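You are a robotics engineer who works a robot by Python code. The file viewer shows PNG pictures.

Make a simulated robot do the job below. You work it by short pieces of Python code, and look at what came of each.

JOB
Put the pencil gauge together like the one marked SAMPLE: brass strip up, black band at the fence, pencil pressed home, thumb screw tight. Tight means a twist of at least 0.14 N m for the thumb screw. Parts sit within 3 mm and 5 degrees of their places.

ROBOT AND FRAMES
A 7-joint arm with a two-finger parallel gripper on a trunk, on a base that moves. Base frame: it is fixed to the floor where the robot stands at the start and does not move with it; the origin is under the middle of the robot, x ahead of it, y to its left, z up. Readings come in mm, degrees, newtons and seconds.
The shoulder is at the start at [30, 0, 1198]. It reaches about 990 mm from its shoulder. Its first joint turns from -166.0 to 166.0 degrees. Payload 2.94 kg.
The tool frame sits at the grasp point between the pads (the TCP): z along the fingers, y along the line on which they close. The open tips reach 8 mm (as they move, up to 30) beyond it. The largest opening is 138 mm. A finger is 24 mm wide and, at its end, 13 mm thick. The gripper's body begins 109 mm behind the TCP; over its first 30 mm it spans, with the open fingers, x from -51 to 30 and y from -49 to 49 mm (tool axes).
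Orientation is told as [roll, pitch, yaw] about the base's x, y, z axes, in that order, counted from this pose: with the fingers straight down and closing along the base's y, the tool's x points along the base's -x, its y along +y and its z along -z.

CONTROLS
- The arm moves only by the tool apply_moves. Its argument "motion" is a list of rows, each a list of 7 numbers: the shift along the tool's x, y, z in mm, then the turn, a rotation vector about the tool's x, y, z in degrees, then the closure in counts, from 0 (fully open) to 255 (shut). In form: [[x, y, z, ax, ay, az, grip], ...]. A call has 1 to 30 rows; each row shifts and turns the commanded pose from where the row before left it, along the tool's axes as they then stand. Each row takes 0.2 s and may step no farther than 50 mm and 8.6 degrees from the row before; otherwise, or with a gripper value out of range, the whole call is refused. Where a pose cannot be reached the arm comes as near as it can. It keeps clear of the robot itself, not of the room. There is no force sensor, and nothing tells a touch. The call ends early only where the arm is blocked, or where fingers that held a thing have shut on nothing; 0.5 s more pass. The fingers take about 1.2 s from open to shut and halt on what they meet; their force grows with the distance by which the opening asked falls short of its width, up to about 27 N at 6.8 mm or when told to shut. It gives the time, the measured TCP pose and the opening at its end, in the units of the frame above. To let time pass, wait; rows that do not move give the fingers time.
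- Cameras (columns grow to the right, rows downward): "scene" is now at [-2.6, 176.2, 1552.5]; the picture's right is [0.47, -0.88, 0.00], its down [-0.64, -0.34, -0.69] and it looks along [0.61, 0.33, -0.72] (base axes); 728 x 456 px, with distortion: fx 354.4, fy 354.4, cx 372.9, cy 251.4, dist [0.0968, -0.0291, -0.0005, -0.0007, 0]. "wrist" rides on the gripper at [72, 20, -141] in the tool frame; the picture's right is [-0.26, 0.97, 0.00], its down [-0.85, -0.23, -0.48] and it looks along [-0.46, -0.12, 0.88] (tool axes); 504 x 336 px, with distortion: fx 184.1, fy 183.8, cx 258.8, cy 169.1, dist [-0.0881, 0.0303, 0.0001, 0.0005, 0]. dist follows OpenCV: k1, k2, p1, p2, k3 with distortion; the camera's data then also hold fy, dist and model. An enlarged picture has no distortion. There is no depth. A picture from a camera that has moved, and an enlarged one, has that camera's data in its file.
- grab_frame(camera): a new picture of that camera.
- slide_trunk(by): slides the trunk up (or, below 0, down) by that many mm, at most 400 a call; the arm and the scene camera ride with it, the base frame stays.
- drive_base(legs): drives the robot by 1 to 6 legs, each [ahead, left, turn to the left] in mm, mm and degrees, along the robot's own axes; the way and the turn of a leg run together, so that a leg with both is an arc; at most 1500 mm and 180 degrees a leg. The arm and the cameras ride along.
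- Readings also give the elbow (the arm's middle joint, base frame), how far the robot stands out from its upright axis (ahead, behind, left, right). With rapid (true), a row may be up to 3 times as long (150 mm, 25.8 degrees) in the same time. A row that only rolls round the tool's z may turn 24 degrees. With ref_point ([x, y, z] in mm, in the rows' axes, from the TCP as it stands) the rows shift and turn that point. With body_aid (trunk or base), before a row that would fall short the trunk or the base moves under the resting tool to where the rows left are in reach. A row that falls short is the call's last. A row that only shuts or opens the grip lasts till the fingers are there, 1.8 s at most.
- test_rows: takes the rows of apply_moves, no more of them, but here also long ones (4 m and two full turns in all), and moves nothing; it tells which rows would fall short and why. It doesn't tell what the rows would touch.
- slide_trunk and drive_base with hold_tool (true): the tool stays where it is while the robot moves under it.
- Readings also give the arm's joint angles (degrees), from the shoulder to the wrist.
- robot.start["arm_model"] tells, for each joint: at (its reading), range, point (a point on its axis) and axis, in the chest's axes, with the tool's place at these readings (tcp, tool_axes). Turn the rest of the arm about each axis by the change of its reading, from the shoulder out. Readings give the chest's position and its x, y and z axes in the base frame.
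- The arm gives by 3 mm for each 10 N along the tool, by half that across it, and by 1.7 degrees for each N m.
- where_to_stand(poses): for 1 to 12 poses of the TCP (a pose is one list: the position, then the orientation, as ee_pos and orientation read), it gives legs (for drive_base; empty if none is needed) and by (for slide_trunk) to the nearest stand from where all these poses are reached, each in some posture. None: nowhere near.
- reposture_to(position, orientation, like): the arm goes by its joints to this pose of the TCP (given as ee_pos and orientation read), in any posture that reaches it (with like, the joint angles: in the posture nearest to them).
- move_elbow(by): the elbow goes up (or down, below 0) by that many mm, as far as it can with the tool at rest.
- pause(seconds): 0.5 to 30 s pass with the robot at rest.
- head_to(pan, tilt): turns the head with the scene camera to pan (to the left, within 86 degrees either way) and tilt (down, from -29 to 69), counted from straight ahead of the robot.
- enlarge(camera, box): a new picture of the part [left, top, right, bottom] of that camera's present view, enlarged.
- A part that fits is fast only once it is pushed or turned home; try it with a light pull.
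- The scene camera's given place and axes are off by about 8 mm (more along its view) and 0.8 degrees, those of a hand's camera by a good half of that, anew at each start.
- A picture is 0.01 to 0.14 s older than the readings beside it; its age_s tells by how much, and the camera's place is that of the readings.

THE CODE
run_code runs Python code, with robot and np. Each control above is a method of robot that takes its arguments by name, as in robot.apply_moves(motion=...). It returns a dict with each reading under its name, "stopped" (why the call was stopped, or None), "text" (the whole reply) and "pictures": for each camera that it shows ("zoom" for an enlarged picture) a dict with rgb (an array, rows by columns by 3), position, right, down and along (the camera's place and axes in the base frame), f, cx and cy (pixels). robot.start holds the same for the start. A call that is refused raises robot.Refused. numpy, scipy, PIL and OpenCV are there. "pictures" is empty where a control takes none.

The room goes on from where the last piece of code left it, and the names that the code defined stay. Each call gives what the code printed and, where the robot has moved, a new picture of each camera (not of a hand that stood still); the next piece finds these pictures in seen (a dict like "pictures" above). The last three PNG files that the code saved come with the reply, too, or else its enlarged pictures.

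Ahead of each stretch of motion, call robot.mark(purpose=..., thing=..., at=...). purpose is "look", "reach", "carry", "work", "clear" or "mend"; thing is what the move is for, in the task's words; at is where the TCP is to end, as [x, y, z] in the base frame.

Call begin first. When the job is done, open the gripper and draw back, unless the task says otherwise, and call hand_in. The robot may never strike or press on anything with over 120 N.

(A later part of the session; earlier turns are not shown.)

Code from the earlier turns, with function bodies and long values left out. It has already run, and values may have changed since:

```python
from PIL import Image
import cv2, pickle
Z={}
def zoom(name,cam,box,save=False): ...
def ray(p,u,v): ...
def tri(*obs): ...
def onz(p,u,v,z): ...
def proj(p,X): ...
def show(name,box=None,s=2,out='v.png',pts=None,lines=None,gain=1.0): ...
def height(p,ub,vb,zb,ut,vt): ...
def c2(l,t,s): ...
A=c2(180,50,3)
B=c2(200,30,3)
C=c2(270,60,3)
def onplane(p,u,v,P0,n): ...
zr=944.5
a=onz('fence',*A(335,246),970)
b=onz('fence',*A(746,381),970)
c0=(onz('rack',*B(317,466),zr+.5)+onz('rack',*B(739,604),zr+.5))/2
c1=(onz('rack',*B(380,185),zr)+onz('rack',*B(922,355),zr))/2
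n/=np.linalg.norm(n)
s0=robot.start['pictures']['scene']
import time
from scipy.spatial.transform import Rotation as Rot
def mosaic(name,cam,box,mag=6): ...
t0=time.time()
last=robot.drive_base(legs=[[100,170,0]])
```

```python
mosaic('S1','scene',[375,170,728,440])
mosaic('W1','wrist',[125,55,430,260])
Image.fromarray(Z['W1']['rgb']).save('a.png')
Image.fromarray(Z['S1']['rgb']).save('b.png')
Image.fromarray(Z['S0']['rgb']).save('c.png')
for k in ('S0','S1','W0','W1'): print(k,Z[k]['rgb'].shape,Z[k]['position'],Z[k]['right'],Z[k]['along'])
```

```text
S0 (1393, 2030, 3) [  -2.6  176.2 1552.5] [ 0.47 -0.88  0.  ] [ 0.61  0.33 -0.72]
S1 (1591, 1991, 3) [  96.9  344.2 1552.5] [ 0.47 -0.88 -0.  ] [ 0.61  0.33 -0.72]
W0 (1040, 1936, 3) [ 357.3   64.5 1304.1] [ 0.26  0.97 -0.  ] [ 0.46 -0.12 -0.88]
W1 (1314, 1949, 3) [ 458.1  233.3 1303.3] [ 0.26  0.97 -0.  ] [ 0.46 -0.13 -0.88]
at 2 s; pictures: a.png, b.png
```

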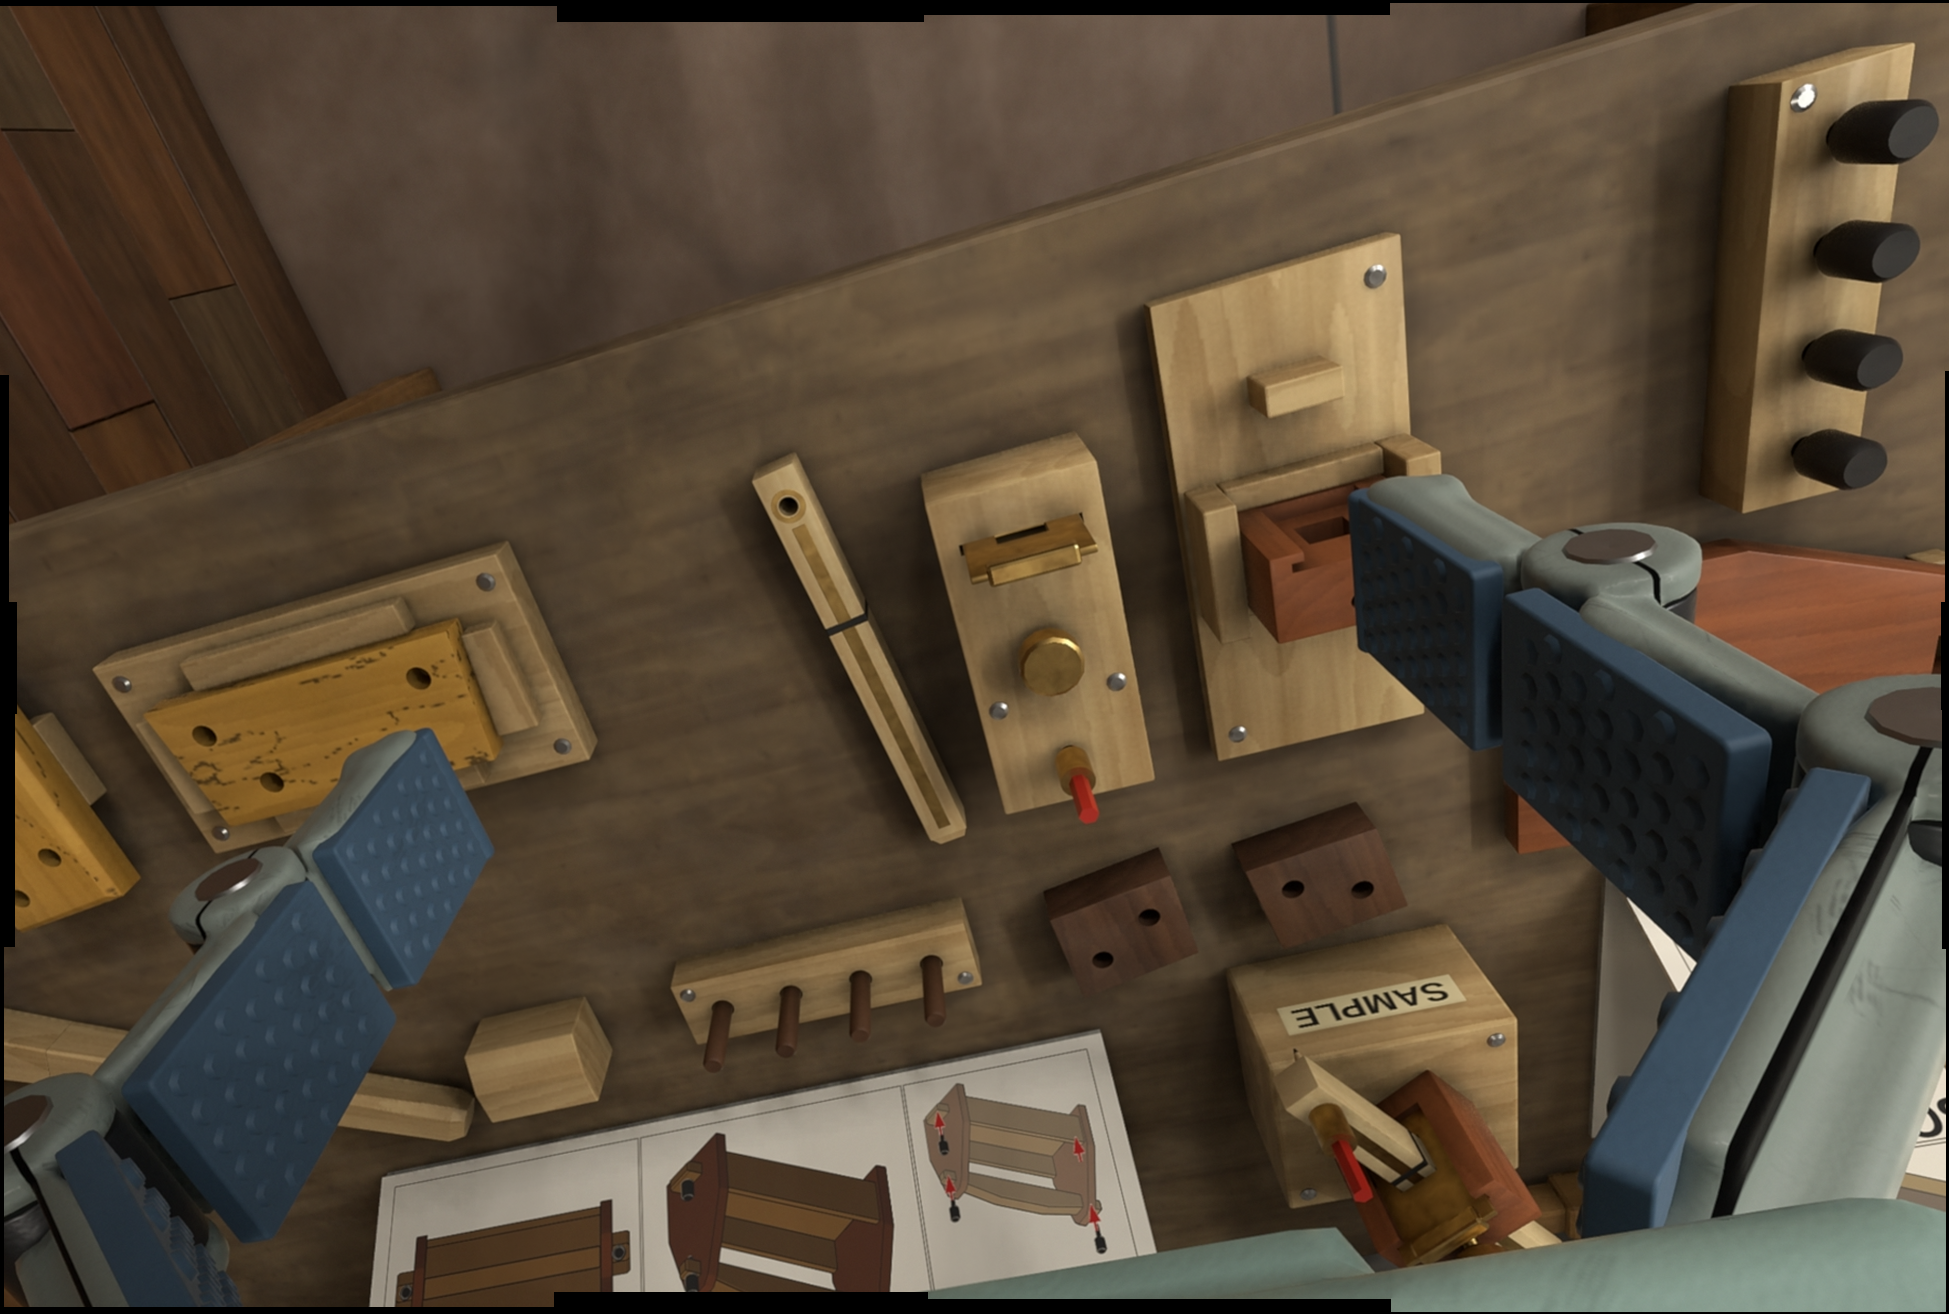

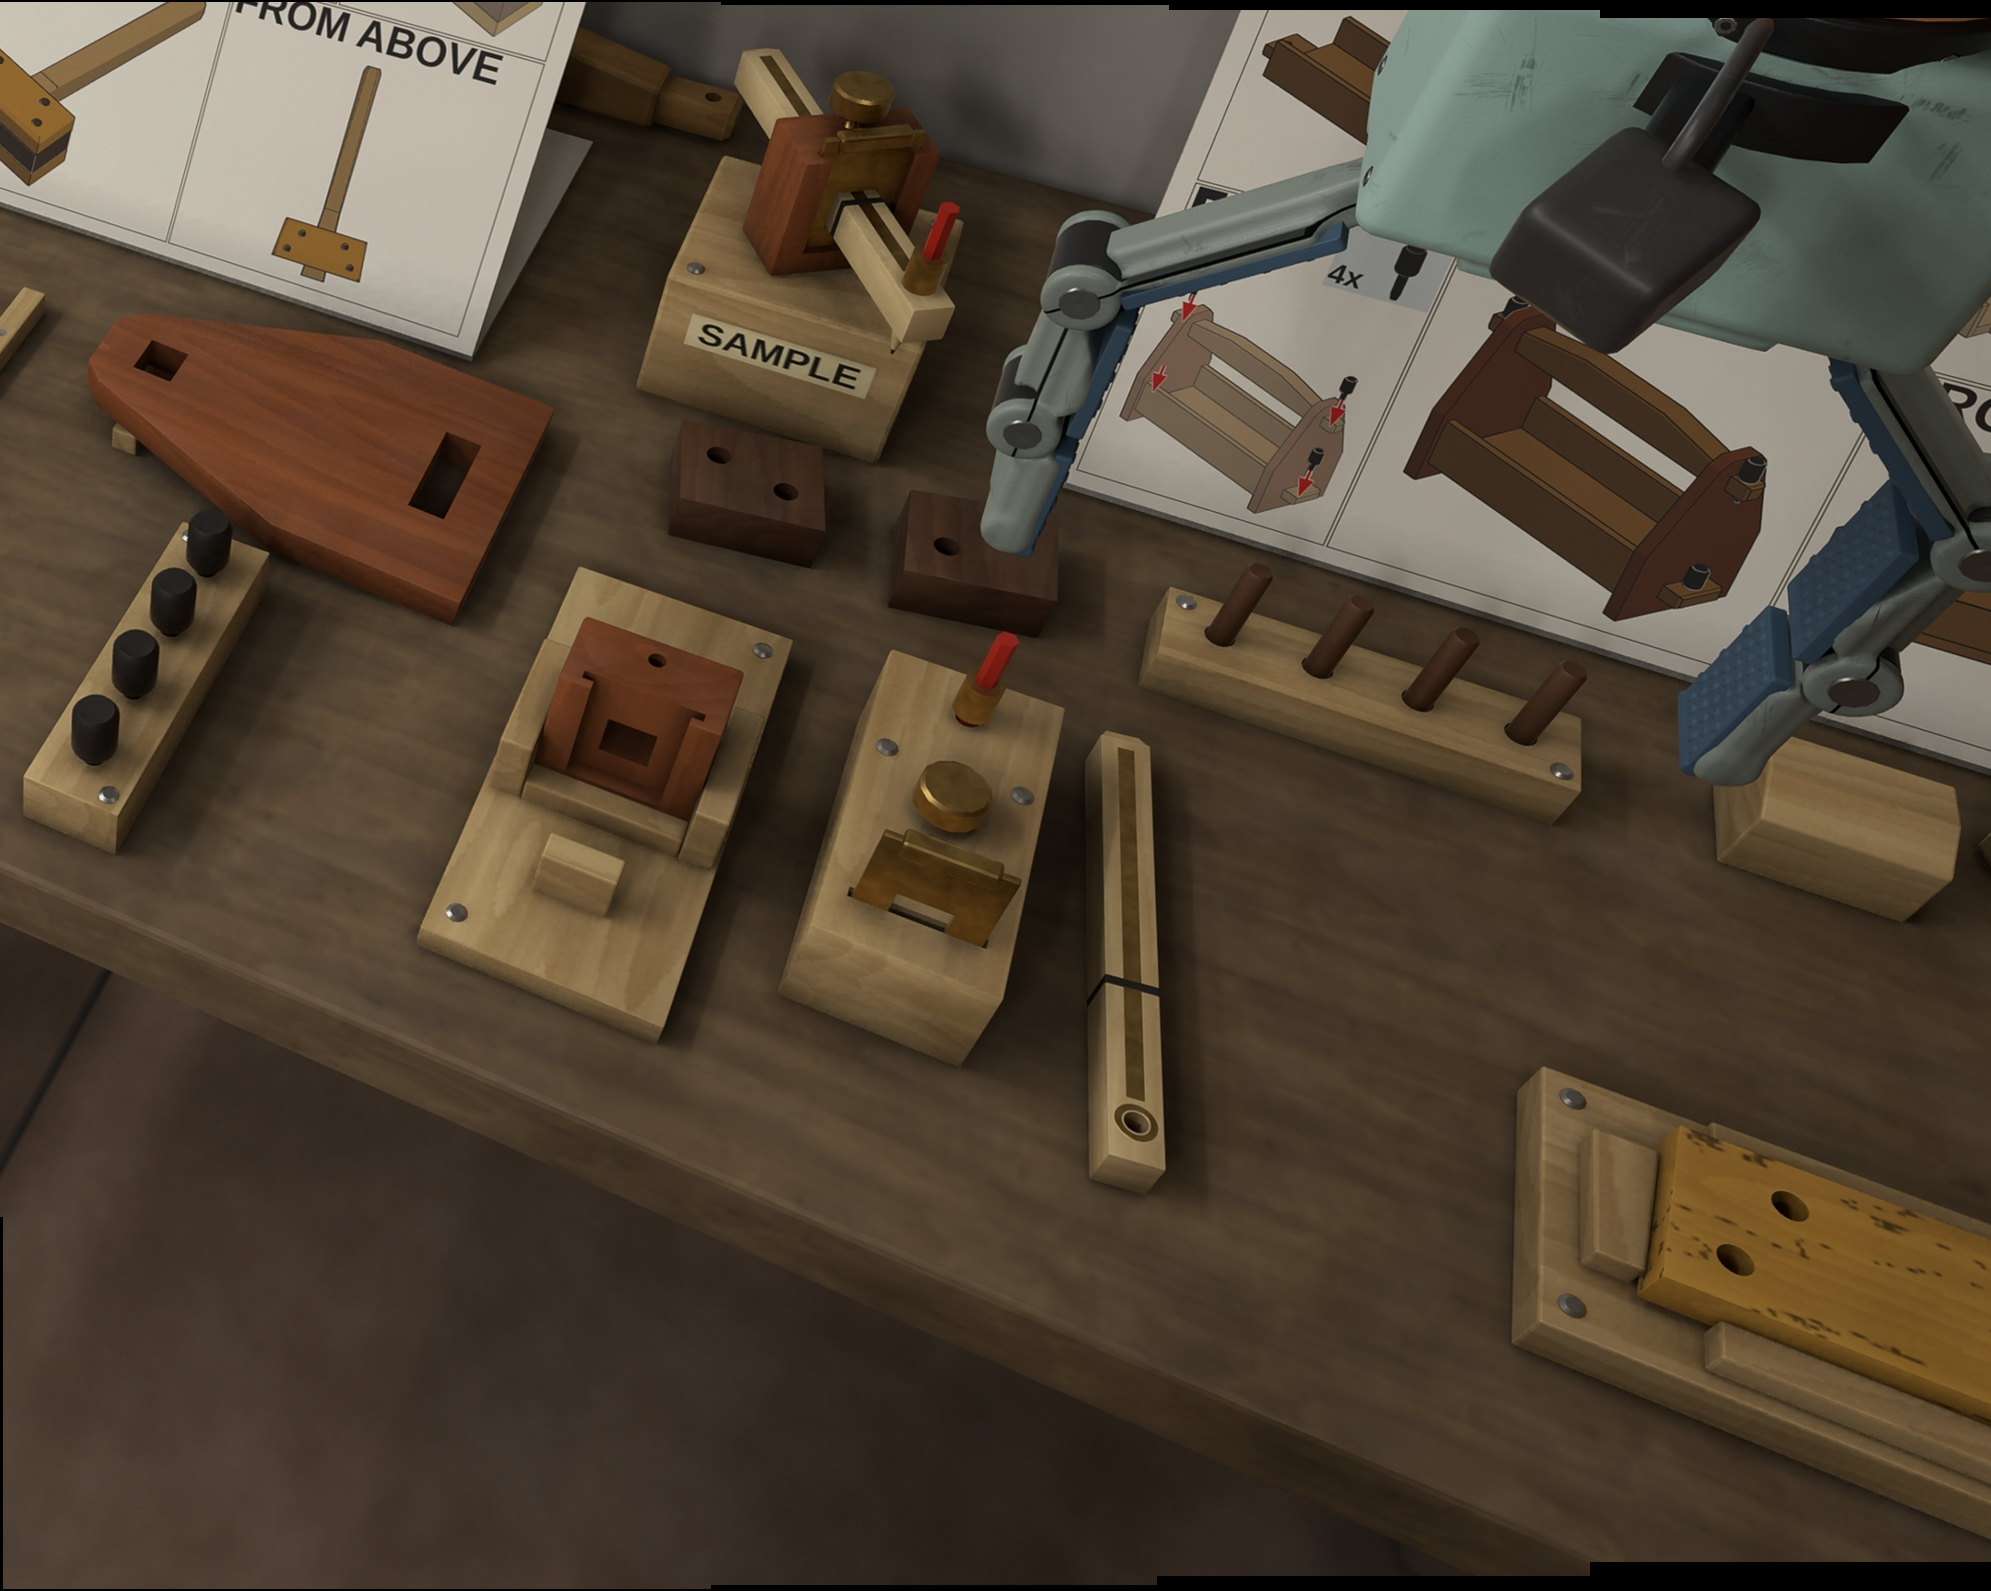

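```python
from scipy.optimize import least_squares
from scipy.ndimage import map_coordinates, gaussian_filter, gaussian_filter1d
picks={
'W0':dict(jF=(1381,216),pF=(1834,62),rR=(977,617),dL=(870,856),dR=(599,872),mFL=(482,493),mBL=(523,643),mFR=(112,586),mBR=(177,722),h1=(1061,799),h2=(1008,839),h3=(1205,773),y1=(418,586),y2=(399,646)),
'W1':dict(jF=(1375,275),jB=(1237,733),pF=(1803,96),rR=(998,710),rL=(1116,681),dL=(965,977),dR=(688,995),mFL=(485,581),mBL=(562,746),mFR=(122,684),mBR=(220,832),h1=(1148,915),h2=(1102,959),h3=(1292,888),h4=(1362,889),y1=(418,678),sF=(1496,1040),sB=(1308,1193)),
'S1':dict(jF=(456,912),jB=(762,650),pF=(108,795),rR=(1022,796),rL=(887,747),dL=(1186,602),dR=(1561,771),mFL=(1572,1305),mBL=(1573,1098),h1=(946,546),h3=(785,491),h4=(719,455),y1=(1735,1259),y2=(1790,1205),sF=(695,268),fh=(657,660)),
}
def conv(src,dst,u,v):
    a,b=Z[src],Z[dst];return ((u-a['cx'])/a['f']*b['f']+b['cx'],(v-a['cy'])/a['f']*b['f']+b['cy'])
picks['S0']={k:conv(s,'S0',u,v) for k,(s,u,v) in dict(jF=('fence',138,420),jB=('fence',545,143),pF=('s0_left',188,303),rR=('rack',446.5,231),rL=('rack',305,185),dL=('s0_right',101,61),dR=('s0_right',411,193),mBL=('s0_right',374,446),h1=('s0_mid',523,36),h2=('s0_mid',588,28),sF=('sample',233,338),sB=('sample',547,288),fh=('fence',379,120)).items()}
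LM={}
for k in set(sum([list(d) for d in picks.values()],[])):
    LM[k]=tri(*[(v,*picks[v][k]) for v in picks if k in picks[v]])[0]
RAD={k:(4.3 if k[0] in 'hy' else 3.0 if k=='fh' else 3.6) for k in LM}
def samp(p,X):
    q=proj(p,X.reshape(-1,3));im=p['rgb']
    return np.stack([map_coordinates(im[...,c],[q[:,1],q[:,0]],order=1,output=float) for c in range(3)],-1).reshape(X.shape)
def circ(p,c,r,w=1.3,it=3,ang=None):
    c=np.array(c,float);th=np.linspace(0,2*np.pi,72,endpoint=False) if ang is None else np.radians(ang)
    D=np.stack([np.cos(th),np.sin(th),0*th],1)
    for i in range(it):
        rs=np.arange(r-w,r+w,.04)
        I=np.log(samp(p,c+D[:,None]*rs[None,:,None])+40)
        F=np.concatenate([I*.5,2*(I-I.mean(-1,keepdims=True))],-1)
        G=np.linalg.norm(gaussian_filter1d(F,4,axis=1,order=1,mode='nearest'),axis=-1)
        P=c[:2]+D[:,:2]*rs[G.argmax(1)][:,None]
        s=least_squares(lambda x:np.linalg.norm(P-x[:2],axis=1)-x[2],[c[0],c[1],r],loss='cauchy',f_scale=.12)
        c[:2]=s.x[:2];r=s.x[2];w=max(.6,w*.7)
    return c,r,float(np.median(np.abs(s.fun)))
OBS={}
for v in picks:
    o=[]
    for k,q in picks[v].items():
        c,r,e=circ(Z[v],onz(v,*q,LM[k][2]),RAD[k]);OBS[v,k]=proj(v,c)[0]
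        o.append(f'{k}:{r:.2f}/{e:.2f}/{np.linalg.norm(OBS[v,k]-q):.1f}')
    print(v,' '.join(o))
MOUNT={'scene':np.zeros(6),'wrist':np.zeros(6)}
def R0(p): 
    return Rot.from_matrix(np.stack([p['right0'],p['down0'],p['along0']],1)).as_matrix()
def setpose(p,m):
    R=R0(p);p['position']=p['position0']+R@m[:3];R=R@Rot.from_rotvec(m[3:],degrees=True).as_matrix()
    p['right'],p['down'],p['along']=R.T;p['m']=np.array(m)
def BA(verbose=True):
    V=sorted({v for v,k in OBS});L=sorted({k for v,k in OBS if sum(1 for a,b in OBS if b==k)>1})
    idx={v:[i for i,k in enumerate(L) if (v,k) in OBS] for v in V};uv={v:np.array([OBS[v,L[i]] for i in idx[v]]) for v in V}
    x0=np.concatenate([MOUNT['scene'],MOUNT['wrist']]+[Z[v].get('m',np.zeros(6)) for v in V]+[LM[k] for k in L])
    def f(x):
        M={'scene':x[:6],'wrist':x[6:12]};X=x[12+6*len(V):].reshape(-1,3)
        res=[x[:6]/[5,5,8,.5,.5,.5],x[6:12]/[3,3,4,.3,.3,.3]]
        for i,v in enumerate(V):
            m=x[12+6*i:18+6*i];setpose(Z[v],m);res.append((m-M[Z[v]['cam']])/[.5,.5,.5,.07,.07,.07])
            e=(proj(v,X[idx[v]])-uv[v]).ravel()/.4;res.append(np.sign(e)*np.sqrt(4*np.log1p(e*e/4)))
        return np.concatenate(res)
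    def f0(x):
        r=f(x);return r
    s=least_squares(f,x0,x_scale='jac',max_nfev=100);f(s.x);x=s.x
    MOUNT['scene']=x[:6];MOUNT['wrist']=x[6:12]
    for k,X in zip(L,x[12+6*len(V):].reshape(-1,3)): LM[k]=X
    sd=np.sqrt(np.diag(np.linalg.inv(s.jac.T@s.jac)))
    if verbose:
        print(MOUNT,sd[:12],'LM sd',sd[12+6*len(V):].reshape(-1,3)[L.index('rR')])
        for v in V:
            e=np.linalg.norm(proj(v,[LM[L[i]] for i in idx[v]])-uv[v],axis=1)
            print(v,Z[v]['m']-MOUNT[Z[v]['cam']],'n',len(e),'med %.2f max %.2f'%(np.median(e),e.max()),L[idx[v][e.argmax()]])
BA()
for k in sorted(LM): print(k,LM[k])
```

```text
W0 jF:3.81/0.08/1.8 pF:3.85/0.09/1.2 rR:3.69/0.11/0.7 dL:3.54/0.12/0.4 dR:3.65/0.16/0.2 mFL:3.70/0.06/1.1 mBL:3.66/0.08/0.5 mFR:3.90/0.05/0.8 mBR:3.84/0.13/0.6 h1:4.54/0.10/1.8 h2:4.56/0.10/0.5 h3:4.64/0.05/1.8 y1:4.60/0.08/0.5 y2:4.18/0.08/1.0
W1 jF:3.75/0.04/1.3 jB:3.63/0.08/1.1 pF:3.58/0.12/0.7 rR:3.65/0.07/0.7 rL:3.64/0.07/0.5 dL:3.52/0.05/1.1 dR:3.62/0.09/0.8 mFL:3.64/0.04/0.9 mBL:3.62/0.04/0.1 mFR:3.90/0.08/0.9 mBR:3.84/0.11/1.4 h1:4.55/0.08/2.6 h2:4.59/0.05/0.8 h3:4.62/0.07/1.2 h4:4.46/0.05/0.9 y1:4.60/0.08/0.2 sF:3.57/0.09/0.3 sB:2.91/0.06/1.2
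S1 jF:3.89/0.05/0.5 jB:3.78/0.06/0.6 pF:3.82/0.05/1.0 rR:3.79/0.05/0.9 rL:3.79/0.04/0.4 dL:3.80/0.07/0.7 dR:3.91/0.07/0.7 mFL:3.91/0.04/0.5 mBL:3.90/0.04/0.2 h1:4.91/0.08/0.5 h3:4.92/0.06/0.7 h4:4.84/0.04/0.3 y1:4.99/0.05/0.4 y2:4.75/0.04/0.7 sF:3.70/0.12/0.8 fh:3.15/0.04/0.2
S0 jF:3.80/0.11/0.4 jB:3.73/0.08/0.1 pF:3.77/0.12/0.5 rR:3.74/0.10/0.6 rL:3.75/0.08/0.2 dL:3.73/0.08/0.6 dR:3.82/0.10/0.9 mBL:3.87/0.08/0.8 h1:4.88/0.07/1.3 h2:4.86/0.04/0.5 sF:3.66/0.09/0.6 sB:3.28/0.08/0.1 fh:3.09/0.08/0.4
{'scene': array([-3.  , 10.09,  2.63,  0.26, -0.23,  0.38]), 'wrist': array([ 0.8 ,  3.5 , -2.28,  0.34, -0.68,  0.14])} [2.9  2.96 3.7  0.19 0.2  0.2  2.65 2.63 3.5  0.24 0.16 0.16] LM sd [3.63 3.11 3.86]
S0 [-0.05  0.   -0.09 -0.   -0.    0.01] n 13 med 0.10 max 0.27 mBL
S1 [ 0.02  0.1   0.11  0.01 -0.   -0.  ] n 16 med 0.12 max 0.48 pF
W0 [-0.05  0.22  0.51  0.01 -0.06  0.03] n 14 med 0.19 max 0.23 mBL
W1 [ 0.07 -0.12 -0.54  0.01  0.02 -0.02] n 18 med 0.13 max 0.33 jF
dL [823.61 184.71 883.62]
dR [798.59  48.39 883.64]
fh [645.99 365.38 935.36]
h1 [808.56 277.21 885.14]
h2 [828.16 251.76 885.24]
h3 [809.27 344.19 885.42]
h4 [818.55 375.3  884.85]
jB [727.18 331.08 873.86]
jF [550.34 399.61 874.  ]
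mBL [651.63  41.11 879.7 ]
mBR [ 653.18 -131.24  879.18]
mFL [571.71  40.32 879.44]
mFR [ 573.29 -132.17  878.98]
pF [528.93 531.3  888.24]
rL [669.8  279.56 907.63]
rR [670.06 231.52 907.77]
sB [960.5  323.21 931.21]
sF [878.69 412.36 931.78]
y1 [598.22   4.37 897.96]
y2 [626.63 -11.57 897.67]
at 2 s; pictures: none, as the robot has not moved
```

```python
LEVEL=[['mBL','mBR','mFL','mFR'],['jB','jF'],['rL','rR'],['dL','dR'],['h1','h2','h3','h4']]
for v in ('W1','S0'): OBS.pop((v,'sB'),None)
def BA(verbose=True):
    V=sorted({v for v,k in OBS});L=sorted({k for v,k in OBS if sum(1 for a,b in OBS if b==k)>1})
    idx={v:[i for i,k in enumerate(L) if (v,k) in OBS] for v in V};uv={v:np.array([OBS[v,L[i]] for i in idx[v]]) for v in V}
    x0=np.concatenate([MOUNT['scene'],MOUNT['wrist']]+[Z[v].get('m',np.zeros(6)) for v in V]+[LM[k] for k in L])
    lev=[[L.index(k) for k in g if k in L] for g in LEVEL]
    def f(x):
        M={'scene':x[:6],'wrist':x[6:12]};X=x[12+6*len(V):].reshape(-1,3)
        res=[x[:6]/[6,6,8,.5,.5,.5],x[6:12]/[3,3,4,.4,.4,.4]]
        for g in lev: res.append((X[g,2]-X[g,2].mean())/.1)
        for i,v in enumerate(V):
            m=x[12+6*i:18+6*i];setpose(Z[v],m);res.append((m-M[Z[v]['cam']])/([.5,.5,.5,.07,.07,.07] if Z[v]['cam']=='wrist' else [.3,.3,.3,.04,.04,.04]))
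            e=(proj(v,X[idx[v]])-uv[v]).ravel()/.3;res.append(np.sign(e)*np.sqrt(4*np.log1p(e*e/4)))
        return np.concatenate(res)
    s=least_squares(f,x0,x_scale='jac',max_nfev=60);f(s.x);x=s.x
    MOUNT['scene']=x[:6];MOUNT['wrist']=x[6:12]
    for k,X in zip(L,x[12+6*len(V):].reshape(-1,3)): LM[k]=X
    sd=np.sqrt(np.diag(np.linalg.inv(s.jac.T@s.jac)))
    if verbose:
        print(MOUNT,sd[:12],'LM sd',sd[12+6*len(V):].reshape(-1,3)[L.index('rR')])
        for v in V:
            e=np.linalg.norm(proj(v,[LM[L[i]] for i in idx[v]])-uv[v],axis=1)
            print(v,Z[v]['m']-MOUNT[Z[v]['cam']],'n',len(e),'med %.2f max %.2f'%(np.median(e),e.max()),L[idx[v][e.argmax()]])
    for k in ('fence','rack','sample','beam','parts','s0_mid','s0_jigfront'):
        for a in ('position','right','down','along'): Z[k][a]=Z['S0'][a]
BA()
print({k:LM[k] for k in ('fh','jF','jB','rL','rR')})
print('tab',tri(('W1',1036,569),('S1',956,848),('rack',*B(405,690))))
print('knob',tri(('W1',1052,665),('S1',954,786),('rack',*B(498,555))))
print('pencil',tri(('W1',1088,813),('S1',1006,640),('rack',*B(683,82))))
print('beam hole',tri(('W1',788,505),('S1',1136,1122),('beam',346.5,359),('W0',786,425)))
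```

```text
{'scene': array([-3.23, 10.96,  3.04,  0.22, -0.2 ,  0.37]), 'wrist': array([ 0.53,  2.62, -1.96,  0.36, -0.75,  0.13])} [2.9  2.91 3.55 0.1  0.11 0.12 2.72 2.69 3.53 0.12 0.1  0.13] LM sd [3.22 2.88 3.62]
S0 [-0.07 -0.03 -0.12  0.   -0.    0.01] n 12 med 0.16 max 0.34 mBL
S1 [ 0.06  0.05  0.13  0.   -0.   -0.01] n 16 med 0.13 max 0.57 pF
W0 [-0.06  0.29  0.49  0.01 -0.04  0.03] n 14 med 0.18 max 0.27 h3
W1 [ 0.07 -0.22 -0.52  0.    0.02 -0.03] n 17 med 0.14 max 0.29 pF
{'fh': array([645.12, 364.75, 934.58]), 'jF': array([549.46, 398.94, 873.31]), 'jB': array([726.05, 330.39, 873.3 ]), 'rL': array([668.72, 278.96, 907.09]), 'rR': array([669.1 , 230.95, 907.1 ])}
tab (array([598. , 254.4, 948.5]), [0.5, 0.7, 0.7])
knob (array([647.9, 255.1, 922.3]), [0.5, 0.7, 0.5])
pencil (array([698.1, 255.1, 950.7]), [0.3, 0.5, 0.5])
beam hole (array([572.9, 169.4, 878.9]), [0.2, 0.1, 0.0, 0.1])
at 2 s; pictures: none, as the robot has not moved
```

```python
robot.mark(purpose='reach',thing='brass face plate',at=[530,214,1012])
last=robot.slide_trunk(by=-150);print(last['text'])
mosaic('S2','scene',[380,140,728,400])
mosaic('W2','wrist',[60,40,504,260])
Image.fromarray(cv2.resize(Z['W2']['rgb'],None,fx=.4,fy=.4,interpolation=cv2.INTER_AREA)).save('a.png')
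```

```text
clock: 4.6
ee_pos: [529.5, 215.2, 1012.0]
orientation: [-0.1, 0.0, 0.1]
finger_gap: 138.1
joint angles: [11.9, 6.3, 19.8, 109.1, -2.3, 65.0, 8.8]
elbow: [201.8, 165.3, 1404.2]
trunk travel left (down, up): [-268.0, 186.0]
robot x, y, heading: [99.8, 168.3, -0.0]
stands out: [481.0, 283.0, 287.0, 283.0]
chest position: [100.8, 168.6, 1047.4]
chest axes: [[1.0, 0.0016, -0.0001], [-0.0016, 1.0, 0.0], [0.0001, 0.0, 1.0]]
head pan, tilt: [28.0, 46.1]
at 5 s; pictures: scene, wrist, a.png
```

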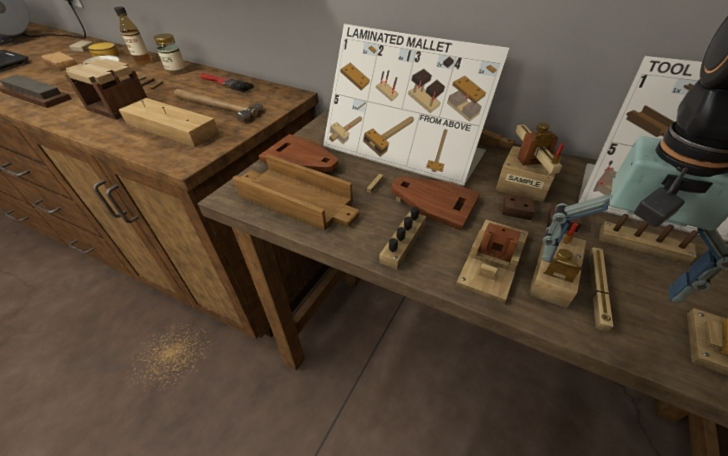

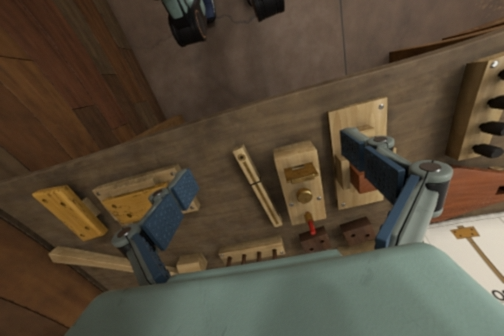

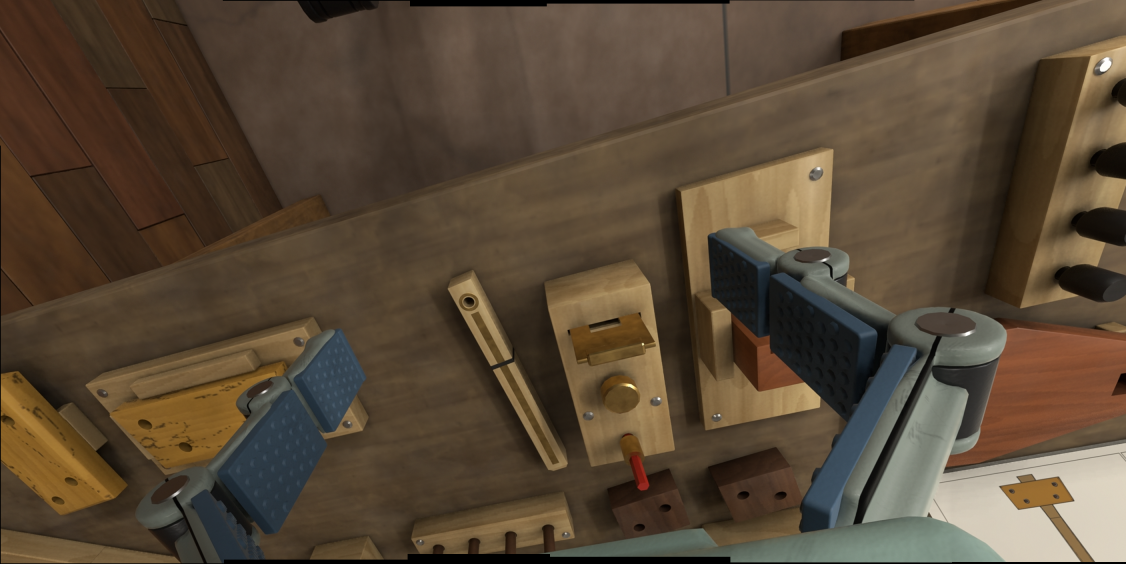

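```python
RAD={k:(5.1 if k[0] in 'hy' else 3.3 if k=='fh' else 4.0) for k in LM}
def register(v,skip=(),add=True,quiet=False):
    p=Z[v];setpose(p,MOUNT[p['cam']]);H,W=p['rgb'].shape[:2]
    for it,w in enumerate((1.8,.8)):
        got={}
        for k in LM:
            if k in skip or k=='sB' or k not in RAD: continue
            if (LM[k]-p['position'])@p['along']<20: continue
            q=proj(p,LM[k])[0]
            if not(25<q[0]<W-25 and 25<q[1]<H-25): continue
            c,r,e=circ(p,LM[k],RAD[k],w)
            if abs(r-RAD[k])<.28 and e<.13 and np.linalg.norm(c-LM[k])<(2.2,.45)[it]: got[k]=proj(p,c)[0]
        if not got: print(v,'no landmarks');return
        X=np.array([LM[k] for k in got]);uv=np.array(list(got.values()))
        def f(m):
            setpose(p,m);e=(proj(p,X)-uv).ravel()/.3
            return np.concatenate([(m-MOUNT[p['cam']])/[.5,.5,.5,.07,.07,.07],np.sign(e)*np.sqrt(4*np.log1p(e*e/4))])
        s=least_squares(f,p['m']);f(s.x)
    if add:
        for k in list(LM): OBS.pop((v,k),None)
        for k in got: OBS[v,k]=got[k]
    if not quiet: print(v,'d',s.x-MOUNT[p['cam']],' '.join('%s:%.1f'%(k,e) for k,e in zip(got,np.linalg.norm(proj(p,X)-uv,axis=1))))
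register('S2');register('W2')
R_0=np.diag([-1.,1,-1])
def RR(rpy): return Rot.from_euler('xyz',rpy,degrees=True).as_matrix()@R_0
def rpy(R): return Rot.from_matrix(R@R_0.T).as_euler('xyz',degrees=True)
CMD=dict(p=np.array([529.8,214.6,1011.8]),R=RR([-0.1,0,0.1]),g=0)
def plan(way):
    p,R,g=CMD['p'].copy(),CMD['R'].copy(),CMD['g'];rows=[]
    for w in way:
        P=np.array(w.get('p',p),float);R1=RR(w['o']) if 'o' in w else R;G=w.get('g',g)
        rv=Rot.from_matrix(R.T@R1).as_rotvec(degrees=True)
        n=w.get('n') or max(1,int(np.ceil(np.linalg.norm(P-p)/w.get('step',35))),int(np.ceil(np.linalg.norm(rv)/w.get('astep',8.4))))
        p0,Ra,g0=p.copy(),R.copy(),g
        for i in range(1,n+1):
            pi=p0+(P-p0)*i/n;Ri=Ra@Rot.from_rotvec(rv*i/n,degrees=True).as_matrix()
            gi=int(round(g0+(G-g0)*i/n)) if w.get('ramp') else int(G)
            rows.append([float(a) for a in R.T@(pi-p)]+[float(a) for a in Rot.from_matrix(R.T@Ri).as_rotvec(degrees=True)]+[gi]);p,R=pi,Ri
        g=G
    rows=[[0.0 if abs(a)<1e-6 else a for a in r[:6]]+[r[6]] for r in rows]
    return rows,dict(p=p,R=R,g=g)
def go(*way):
    global last
    rows,end=plan(way);assert len(rows)<=30,len(rows)
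    last=robot.apply_moves(motion=rows);CMD.update(end)
    print('stopped',last['stopped'],'| t',last['clock'],'cmd',CMD['p'],rpy(CMD['R']),'meas',last['ee_pos'],last['orientation'],'gap',last['finger_gap'],'J',last['joint angles'],'chest',last['chest position'])
    if last['stopped']: print(last['text'])
    return last
robot.mark(purpose='reach',thing='brass face plate',at=[598,254.5,1000])
go(dict(p=[598,254.5,1000],o=[0,0,90.6],g=205))
print(last['text'])
```

```text
S2 d [ 0.02  0.09  0.11 -0.    0.01 -0.  ] h4:0.3 rR:0.3 pF:0.6 dL:0.2 jB:0.1 mFL:0.1 h3:0.1 jF:0.3 dR:0.2 fh:0.2 mBL:0.3 sF:0.5
W2 d [ 0.14  0.27  0.69 -0.04 -0.14 -0.12] h1:0.3 mFR:0.4 h4:0.3 rR:0.3 h2:0.3 pF:1.0 dL:0.2 jB:0.5 rL:0.3 mFL:0.3 h3:0.2 jF:0.3 mBR:0.5 dR:0.1 mBL:0.1
stopped None | t 7.1 cmd [ 598.   254.5 1000. ] [ 0.   0.  90.6] meas [599.5, 255.5, 997.7] [0.3, -0.1, 90.5] gap 27.3 J [13.9, 20.2, 30.5, 95.5, -10.8, 67.5, -71.2] chest [101.0, 168.6, 1047.4]
clock: 7.1
ee_pos: [599.5, 255.5, 997.7]
orientation: [0.3, -0.1, 90.5]
finger_gap: 27.3
joint angles: [13.9, 20.2, 30.5, 95.5, -10.8, 67.5, -71.2]
elbow: [279.3, 147.2, 1376.8]
joints allow a turn about the tool's z of: [260.0, -140.0]
trunk travel left (down, up): [-268.0, 186.0]
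robot x, y, heading: [99.8, 168.3, -0.0]
stands out: [548.0, 283.0, 287.0, 283.0]
chest position: [101.0, 168.6, 1047.4]
chest axes: [[1.0, 0.0016, -0.0002], [-0.0016, 1.0, 0.0], [0.0002, 0.0, 1.0]]
head pan, tilt: [28.0, 46.1]
at 7 s; pictures: scene, wrist
```

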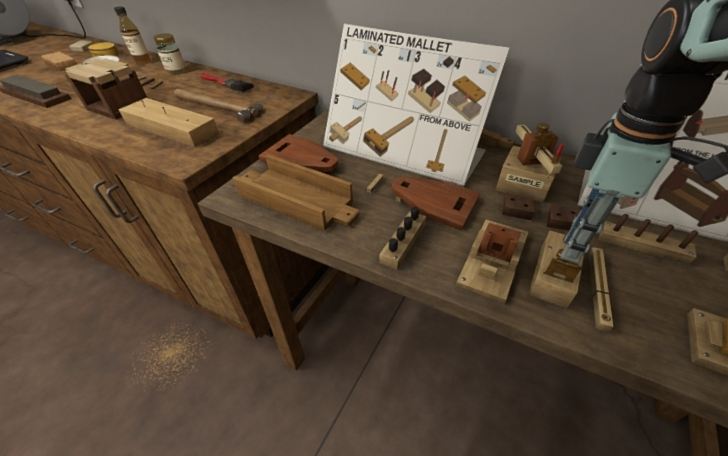

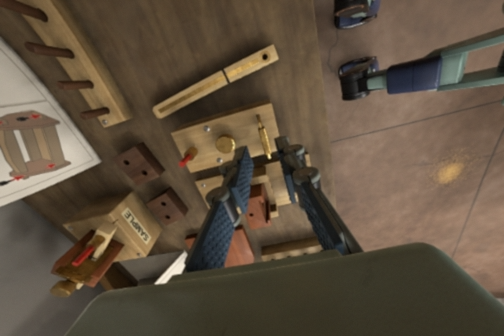

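```python
mosaic('S3','scene',[380,160,728,380])
mosaic('W3','wrist',[40,30,330,260])
register('S3');register('W3')
def crop(v,X,w,h=None,s=2,out='a.png',**k):
    q=proj(v,X)[0];h=h or w;H,W=Z[v]['rgb'].shape[:2]
    box=[max(0,int(q[0]-w/2)),max(0,int(q[1]-h/2)),min(W,int(q[0]+w/2)),min(H,int(q[1]+h/2))]
    show(v,box,s,out,**k);print(out,v,box,s);return c2(box[0],box[1],s)
show('W3',None,.6,'a.png',pts=list(LM.values()))
B=crop('S3',[598,254,955],360,s=2,out='b.png',gain=1.5)
```

```text
S3 d [ 0.1   0.24  0.2   0.01  0.01 -0.01] h1:0.3 h4:0.2 h2:0.2 pF:0.4 dL:0.2 jB:0.0 rL:0.3 mFL:0.0 h3:0.1 jF:0.1 dR:0.3 fh:0.1 mBL:0.0 sF:0.2
W3 no landmarks
b.png S3 [927, 408, 1287, 768] 2
at 7 s; pictures: a.png, b.png
```

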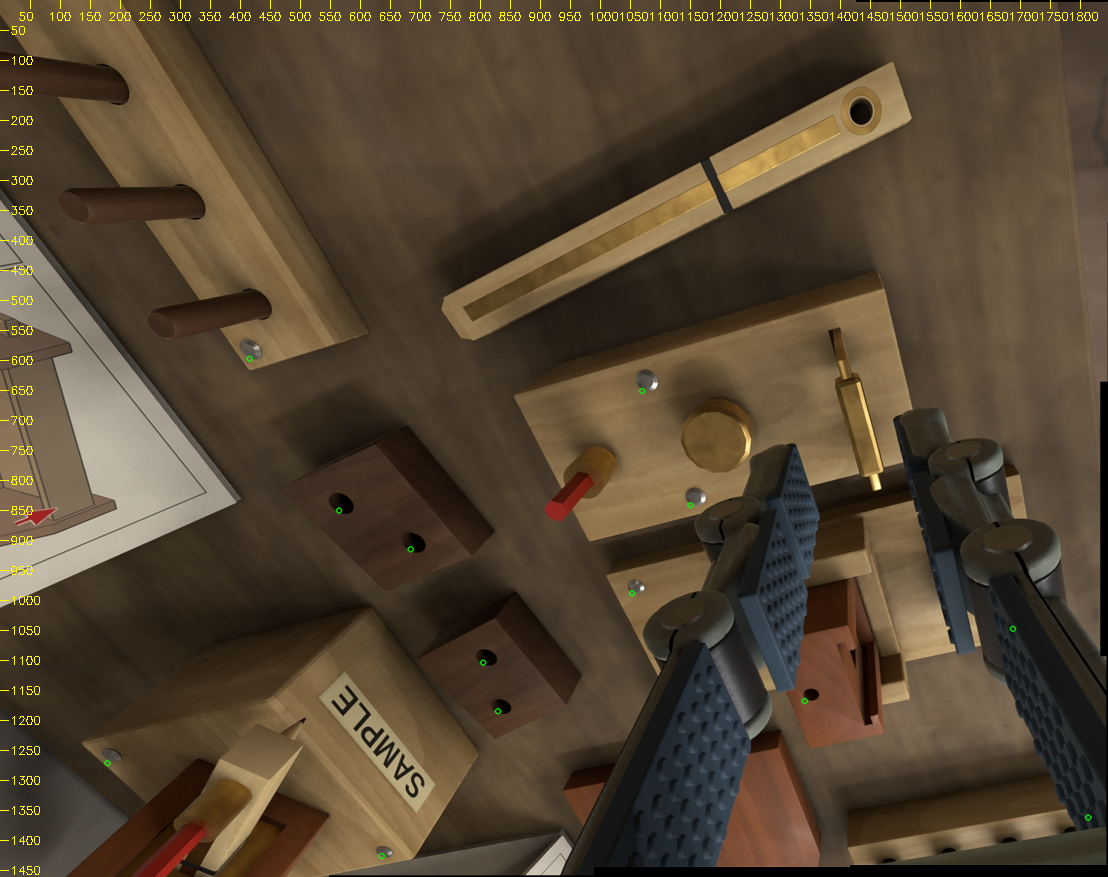

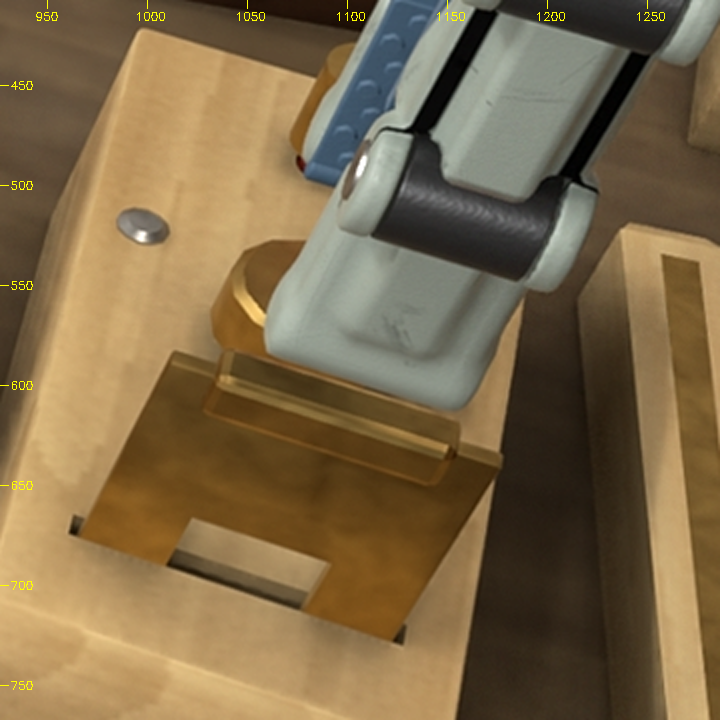

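```python
A=c2(0,0,.6)
for k,q in dict(dL=(251,350),rR=(647,381),rL=(696,496),jB=(636,586),h2=(341,503),h1=(414,542),h3=(486,657),h4=(501,706),sB=(111,755),sF=(384,852),fh=(811,694)).items():
    c,r,e=circ(Z['W3'],onz('W3',*A(*q),LM[k][2]),RAD[k]);print(k,round(r,2),round(e,2),end='; ')
    if k!='sB':OBS['W3',k]=proj('W3',c)[0]
print()
BA()
print({k:LM[k] for k in ('fh','jF','jB','rL','rR')})
def camtool(v):
    p=Z[v];P,o=p['ee'];R=RR(o);return R.T@(p['position0']-np.array(P)),R.T@R0(p)
for v in ('W0','W1','W2','W3'):
    t,R=camtool(v);print(v,t,Rot.from_matrix(R).as_euler('xyz',degrees=True))
```

```text
dL 3.95 0.04; rR 3.98 0.04; rL 3.96 0.04; jB 3.93 0.04; h2 5.07 0.04; h1 5.05 0.04; h3 5.01 0.04; h4 4.96 0.05; sB 3.93 0.04; sF 3.86 0.08; fh 3.14 0.04; 
{'scene': array([-0.31, 12.16,  2.35,  0.26, -0.19,  0.35]), 'wrist': array([-2.31,  3.4 , -1.55,  0.31, -0.78,  0.11])} [0.88 2.35 2.48 0.05 0.08 0.09 0.46 1.6  2.87 0.05 0.07 0.11] LM sd [0.55 0.54 3.3 ]
S0 [-0.08 -0.07 -0.04  0.   -0.01  0.01] n 12 med 0.11 max 0.35 sF
S1 [ 0.03  0.06  0.07 -0.   -0.   -0.  ] n 16 med 0.15 max 0.23 pF
S2 [-0.01 -0.   -0.06 -0.    0.01 -0.  ] n 12 med 0.16 max 0.33 sF
S3 [ 0.07  0.04  0.04  0.    0.01 -0.  ] n 14 med 0.12 max 0.21 jB
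W0 [0.02 0.17 0.38 0.02 0.02 0.05] n 14 med 0.24 max 0.40 pF
W1 [-0.05 -0.28 -0.83  0.03  0.07 -0.01] n 17 med 0.20 max 0.70 pF
W2 [ 0.    0.25  0.21 -0.03 -0.08 -0.1 ] n 15 med 0.21 max 0.37 jB
W3 [-0.04 -0.05  0.22 -0.01 -0.03  0.06] n 10 med 0.13 max 0.20 h1
{'fh': array([644.73, 361.63, 935.48]), 'jF': array([549.35, 395.74, 874.11]), 'jB': array([725.78, 327.32, 874.14]), 'rL': array([668.41, 275.93, 907.96]), 'rR': array([668.83, 227.96, 907.98])}
W0 [  72.6    18.25 -142.63] [-28.42   0.07 105.08]
W1 [  71.97   19.18 -141.63] [-28.43   0.   105.18]
W2 [  72.17   18.68 -142.93] [-28.4    0.22 105.18]
W3 [  73.79   19.8  -142.93] [-28.4    0.02 104.98]
at 7 s; pictures: none, as the robot has not moved
```

```python
CT=np.mean([camtool(v)[0] for v in ('W0','W1','W2','W3')],0);CR=Rot.from_matrix([camtool(v)[1] for v in ('W0','W1','W2','W3')]).mean().as_matrix()
m=MOUNT['wrist'];CT=CT+CR@m[:3];CR=CR@Rot.from_rotvec(m[3:],degrees=True).as_matrix()
def toolpose(v):
    p=Z[v];R=np.stack([p['right'],p['down'],p['along']],1)@CR.T;return p['position']-R@CT,R
def intool(v,X):
    P,R=toolpose(v);return (np.array(X)-P)@R
def fromtool(v,X):
    P,R=toolpose(v);return np.array(X)@R.T+P
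P,R=toolpose('W3');print(P,rpy(R),CT)
show('W3',[1240,520,1640,940],2.5,'a.png',gain=1.5)
```

```text
[598.8  254.36 997.87] [ 0.25 -0.08 90.55] [  71.06   16.16 -145.5 ]
at 7 s; pictures: a.png
```

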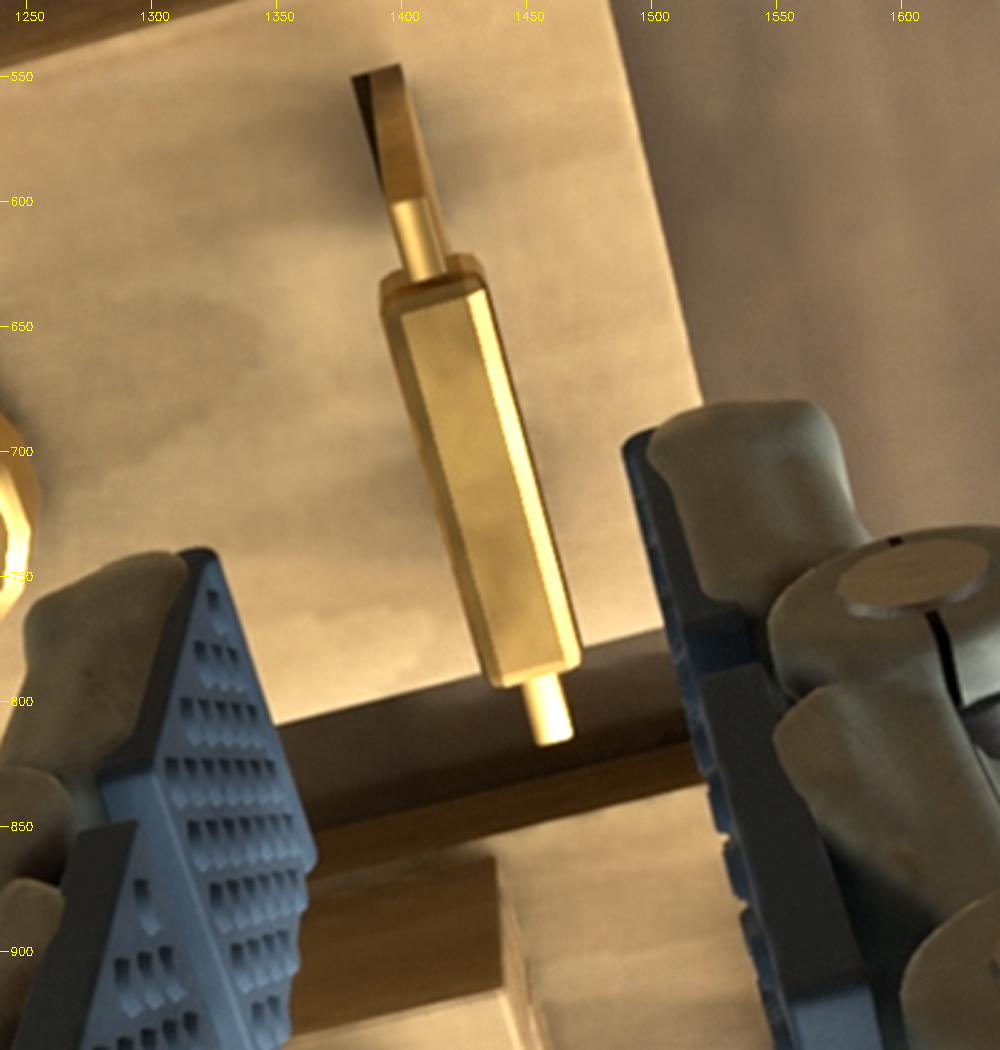

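```python
A=c2(1240,520,2.5)
X,e=tri(('W3',*A(320,862)),('S3',*B(304,180)));print('far pad tip, -x corner',X,e,intool('W3',X))
P,R=toolpose('W3')
for zt in (27,29,31):
    print(zt,[intool('W3',onplane('W3',*A(*q),P+R[:,2]*zt,R[:,2])) for q in [(214,545),(320,862),(620,436)]])
a=tri(('W3',*A(555,745)),('S3',*B(171,355)));b=tri(('W3',*A(407,199)),('S3',*B(502,459)));print(a,b,(a[0]+b[0])/2)
zt=(a[0][2]+b[0][2])/2
print([onz('W3',*A(*q),zt-1) for q in [(380,305),(487,280),(583,662),(492,690)]])
print([onz('W3',*A(*q),zt-.5) for q in [(387,203),(427,195),(575,738),(537,748)]])
print('slot',[onz('W3',*A(*q),907.7) for q in [(351,76),(401,63)]])
print('bottom', onz('S3',*B(81,535),907.7),onz('S3',*B(393,641),907.7))
```

```text
far pad tip, -x corner [612.6 266.5 971.7] [0.4, 0.4] [-11.97 -14.03  26.13]
27 [array([ 11.82, -14.48,  27.  ]), array([-12.72, -14.34,  27.  ]), array([12.  , 13.18, 27.  ])]
29 [array([ 11.13, -14.84,  29.  ]), array([-13.69, -14.69,  29.  ]), array([11.31, 13.14, 29.  ])]
31 [array([ 10.44, -15.19,  31.  ]), array([-14.66, -15.04,  31.  ]), array([10.63, 13.11, 31.  ])]
(array([596.3, 273.4, 947.4]), [0.1, 0.1]) (array([596.6, 229.5, 947.5]), [0.1, 0.1]) [596.45 251.45 947.45]
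[array([600.46, 236.58, 946.45]), array([592.53, 236.8 , 946.45]), array([592.64, 267.65, 946.45]), array([600.01, 268.13, 946.45])]
[array([598.02, 229.47, 946.95]), array([595.13, 229.65, 946.95]), array([594.69, 273.54, 946.95]), array([597.76, 273.62, 946.95])]
slot [array([600.97, 227.77, 907.7 ]), array([596.67, 227.83, 907.7 ])]
bottom [596.7  273.06 907.7 ] [596.68 229.33 907.7 ]
at 7 s; pictures: none, as the robot has not moved
```

```python
print('window',[onplane('S3',*B(*q),[596.3,250,918],[1,0,.045]) for q in [(192,518),(331,563)]],'tab bottom',[onplane('S3',*B(*q),[592.8,250,941],[1,0,.045]) for q in [(205,412),(432,486)]])
F=crop('S3',[620,361,903],340,360,s=3,out='a.png',gain=1.6)
S=crop('S3',[905,365,965],300,340,s=3,out='b.png',gain=1.8)
```

```text
window [array([596.27, 260.86, 918.56]), array([596.26, 241.77, 918.87])] tab bottom [array([592.75, 266.48, 942.15]), array([592.75, 236.24, 942.2 ])]
a.png S3 [519, 358, 859, 718] 3
b.png S3 [761, 0, 1061, 119] 3
at 7 s; pictures: a.png, b.png
```

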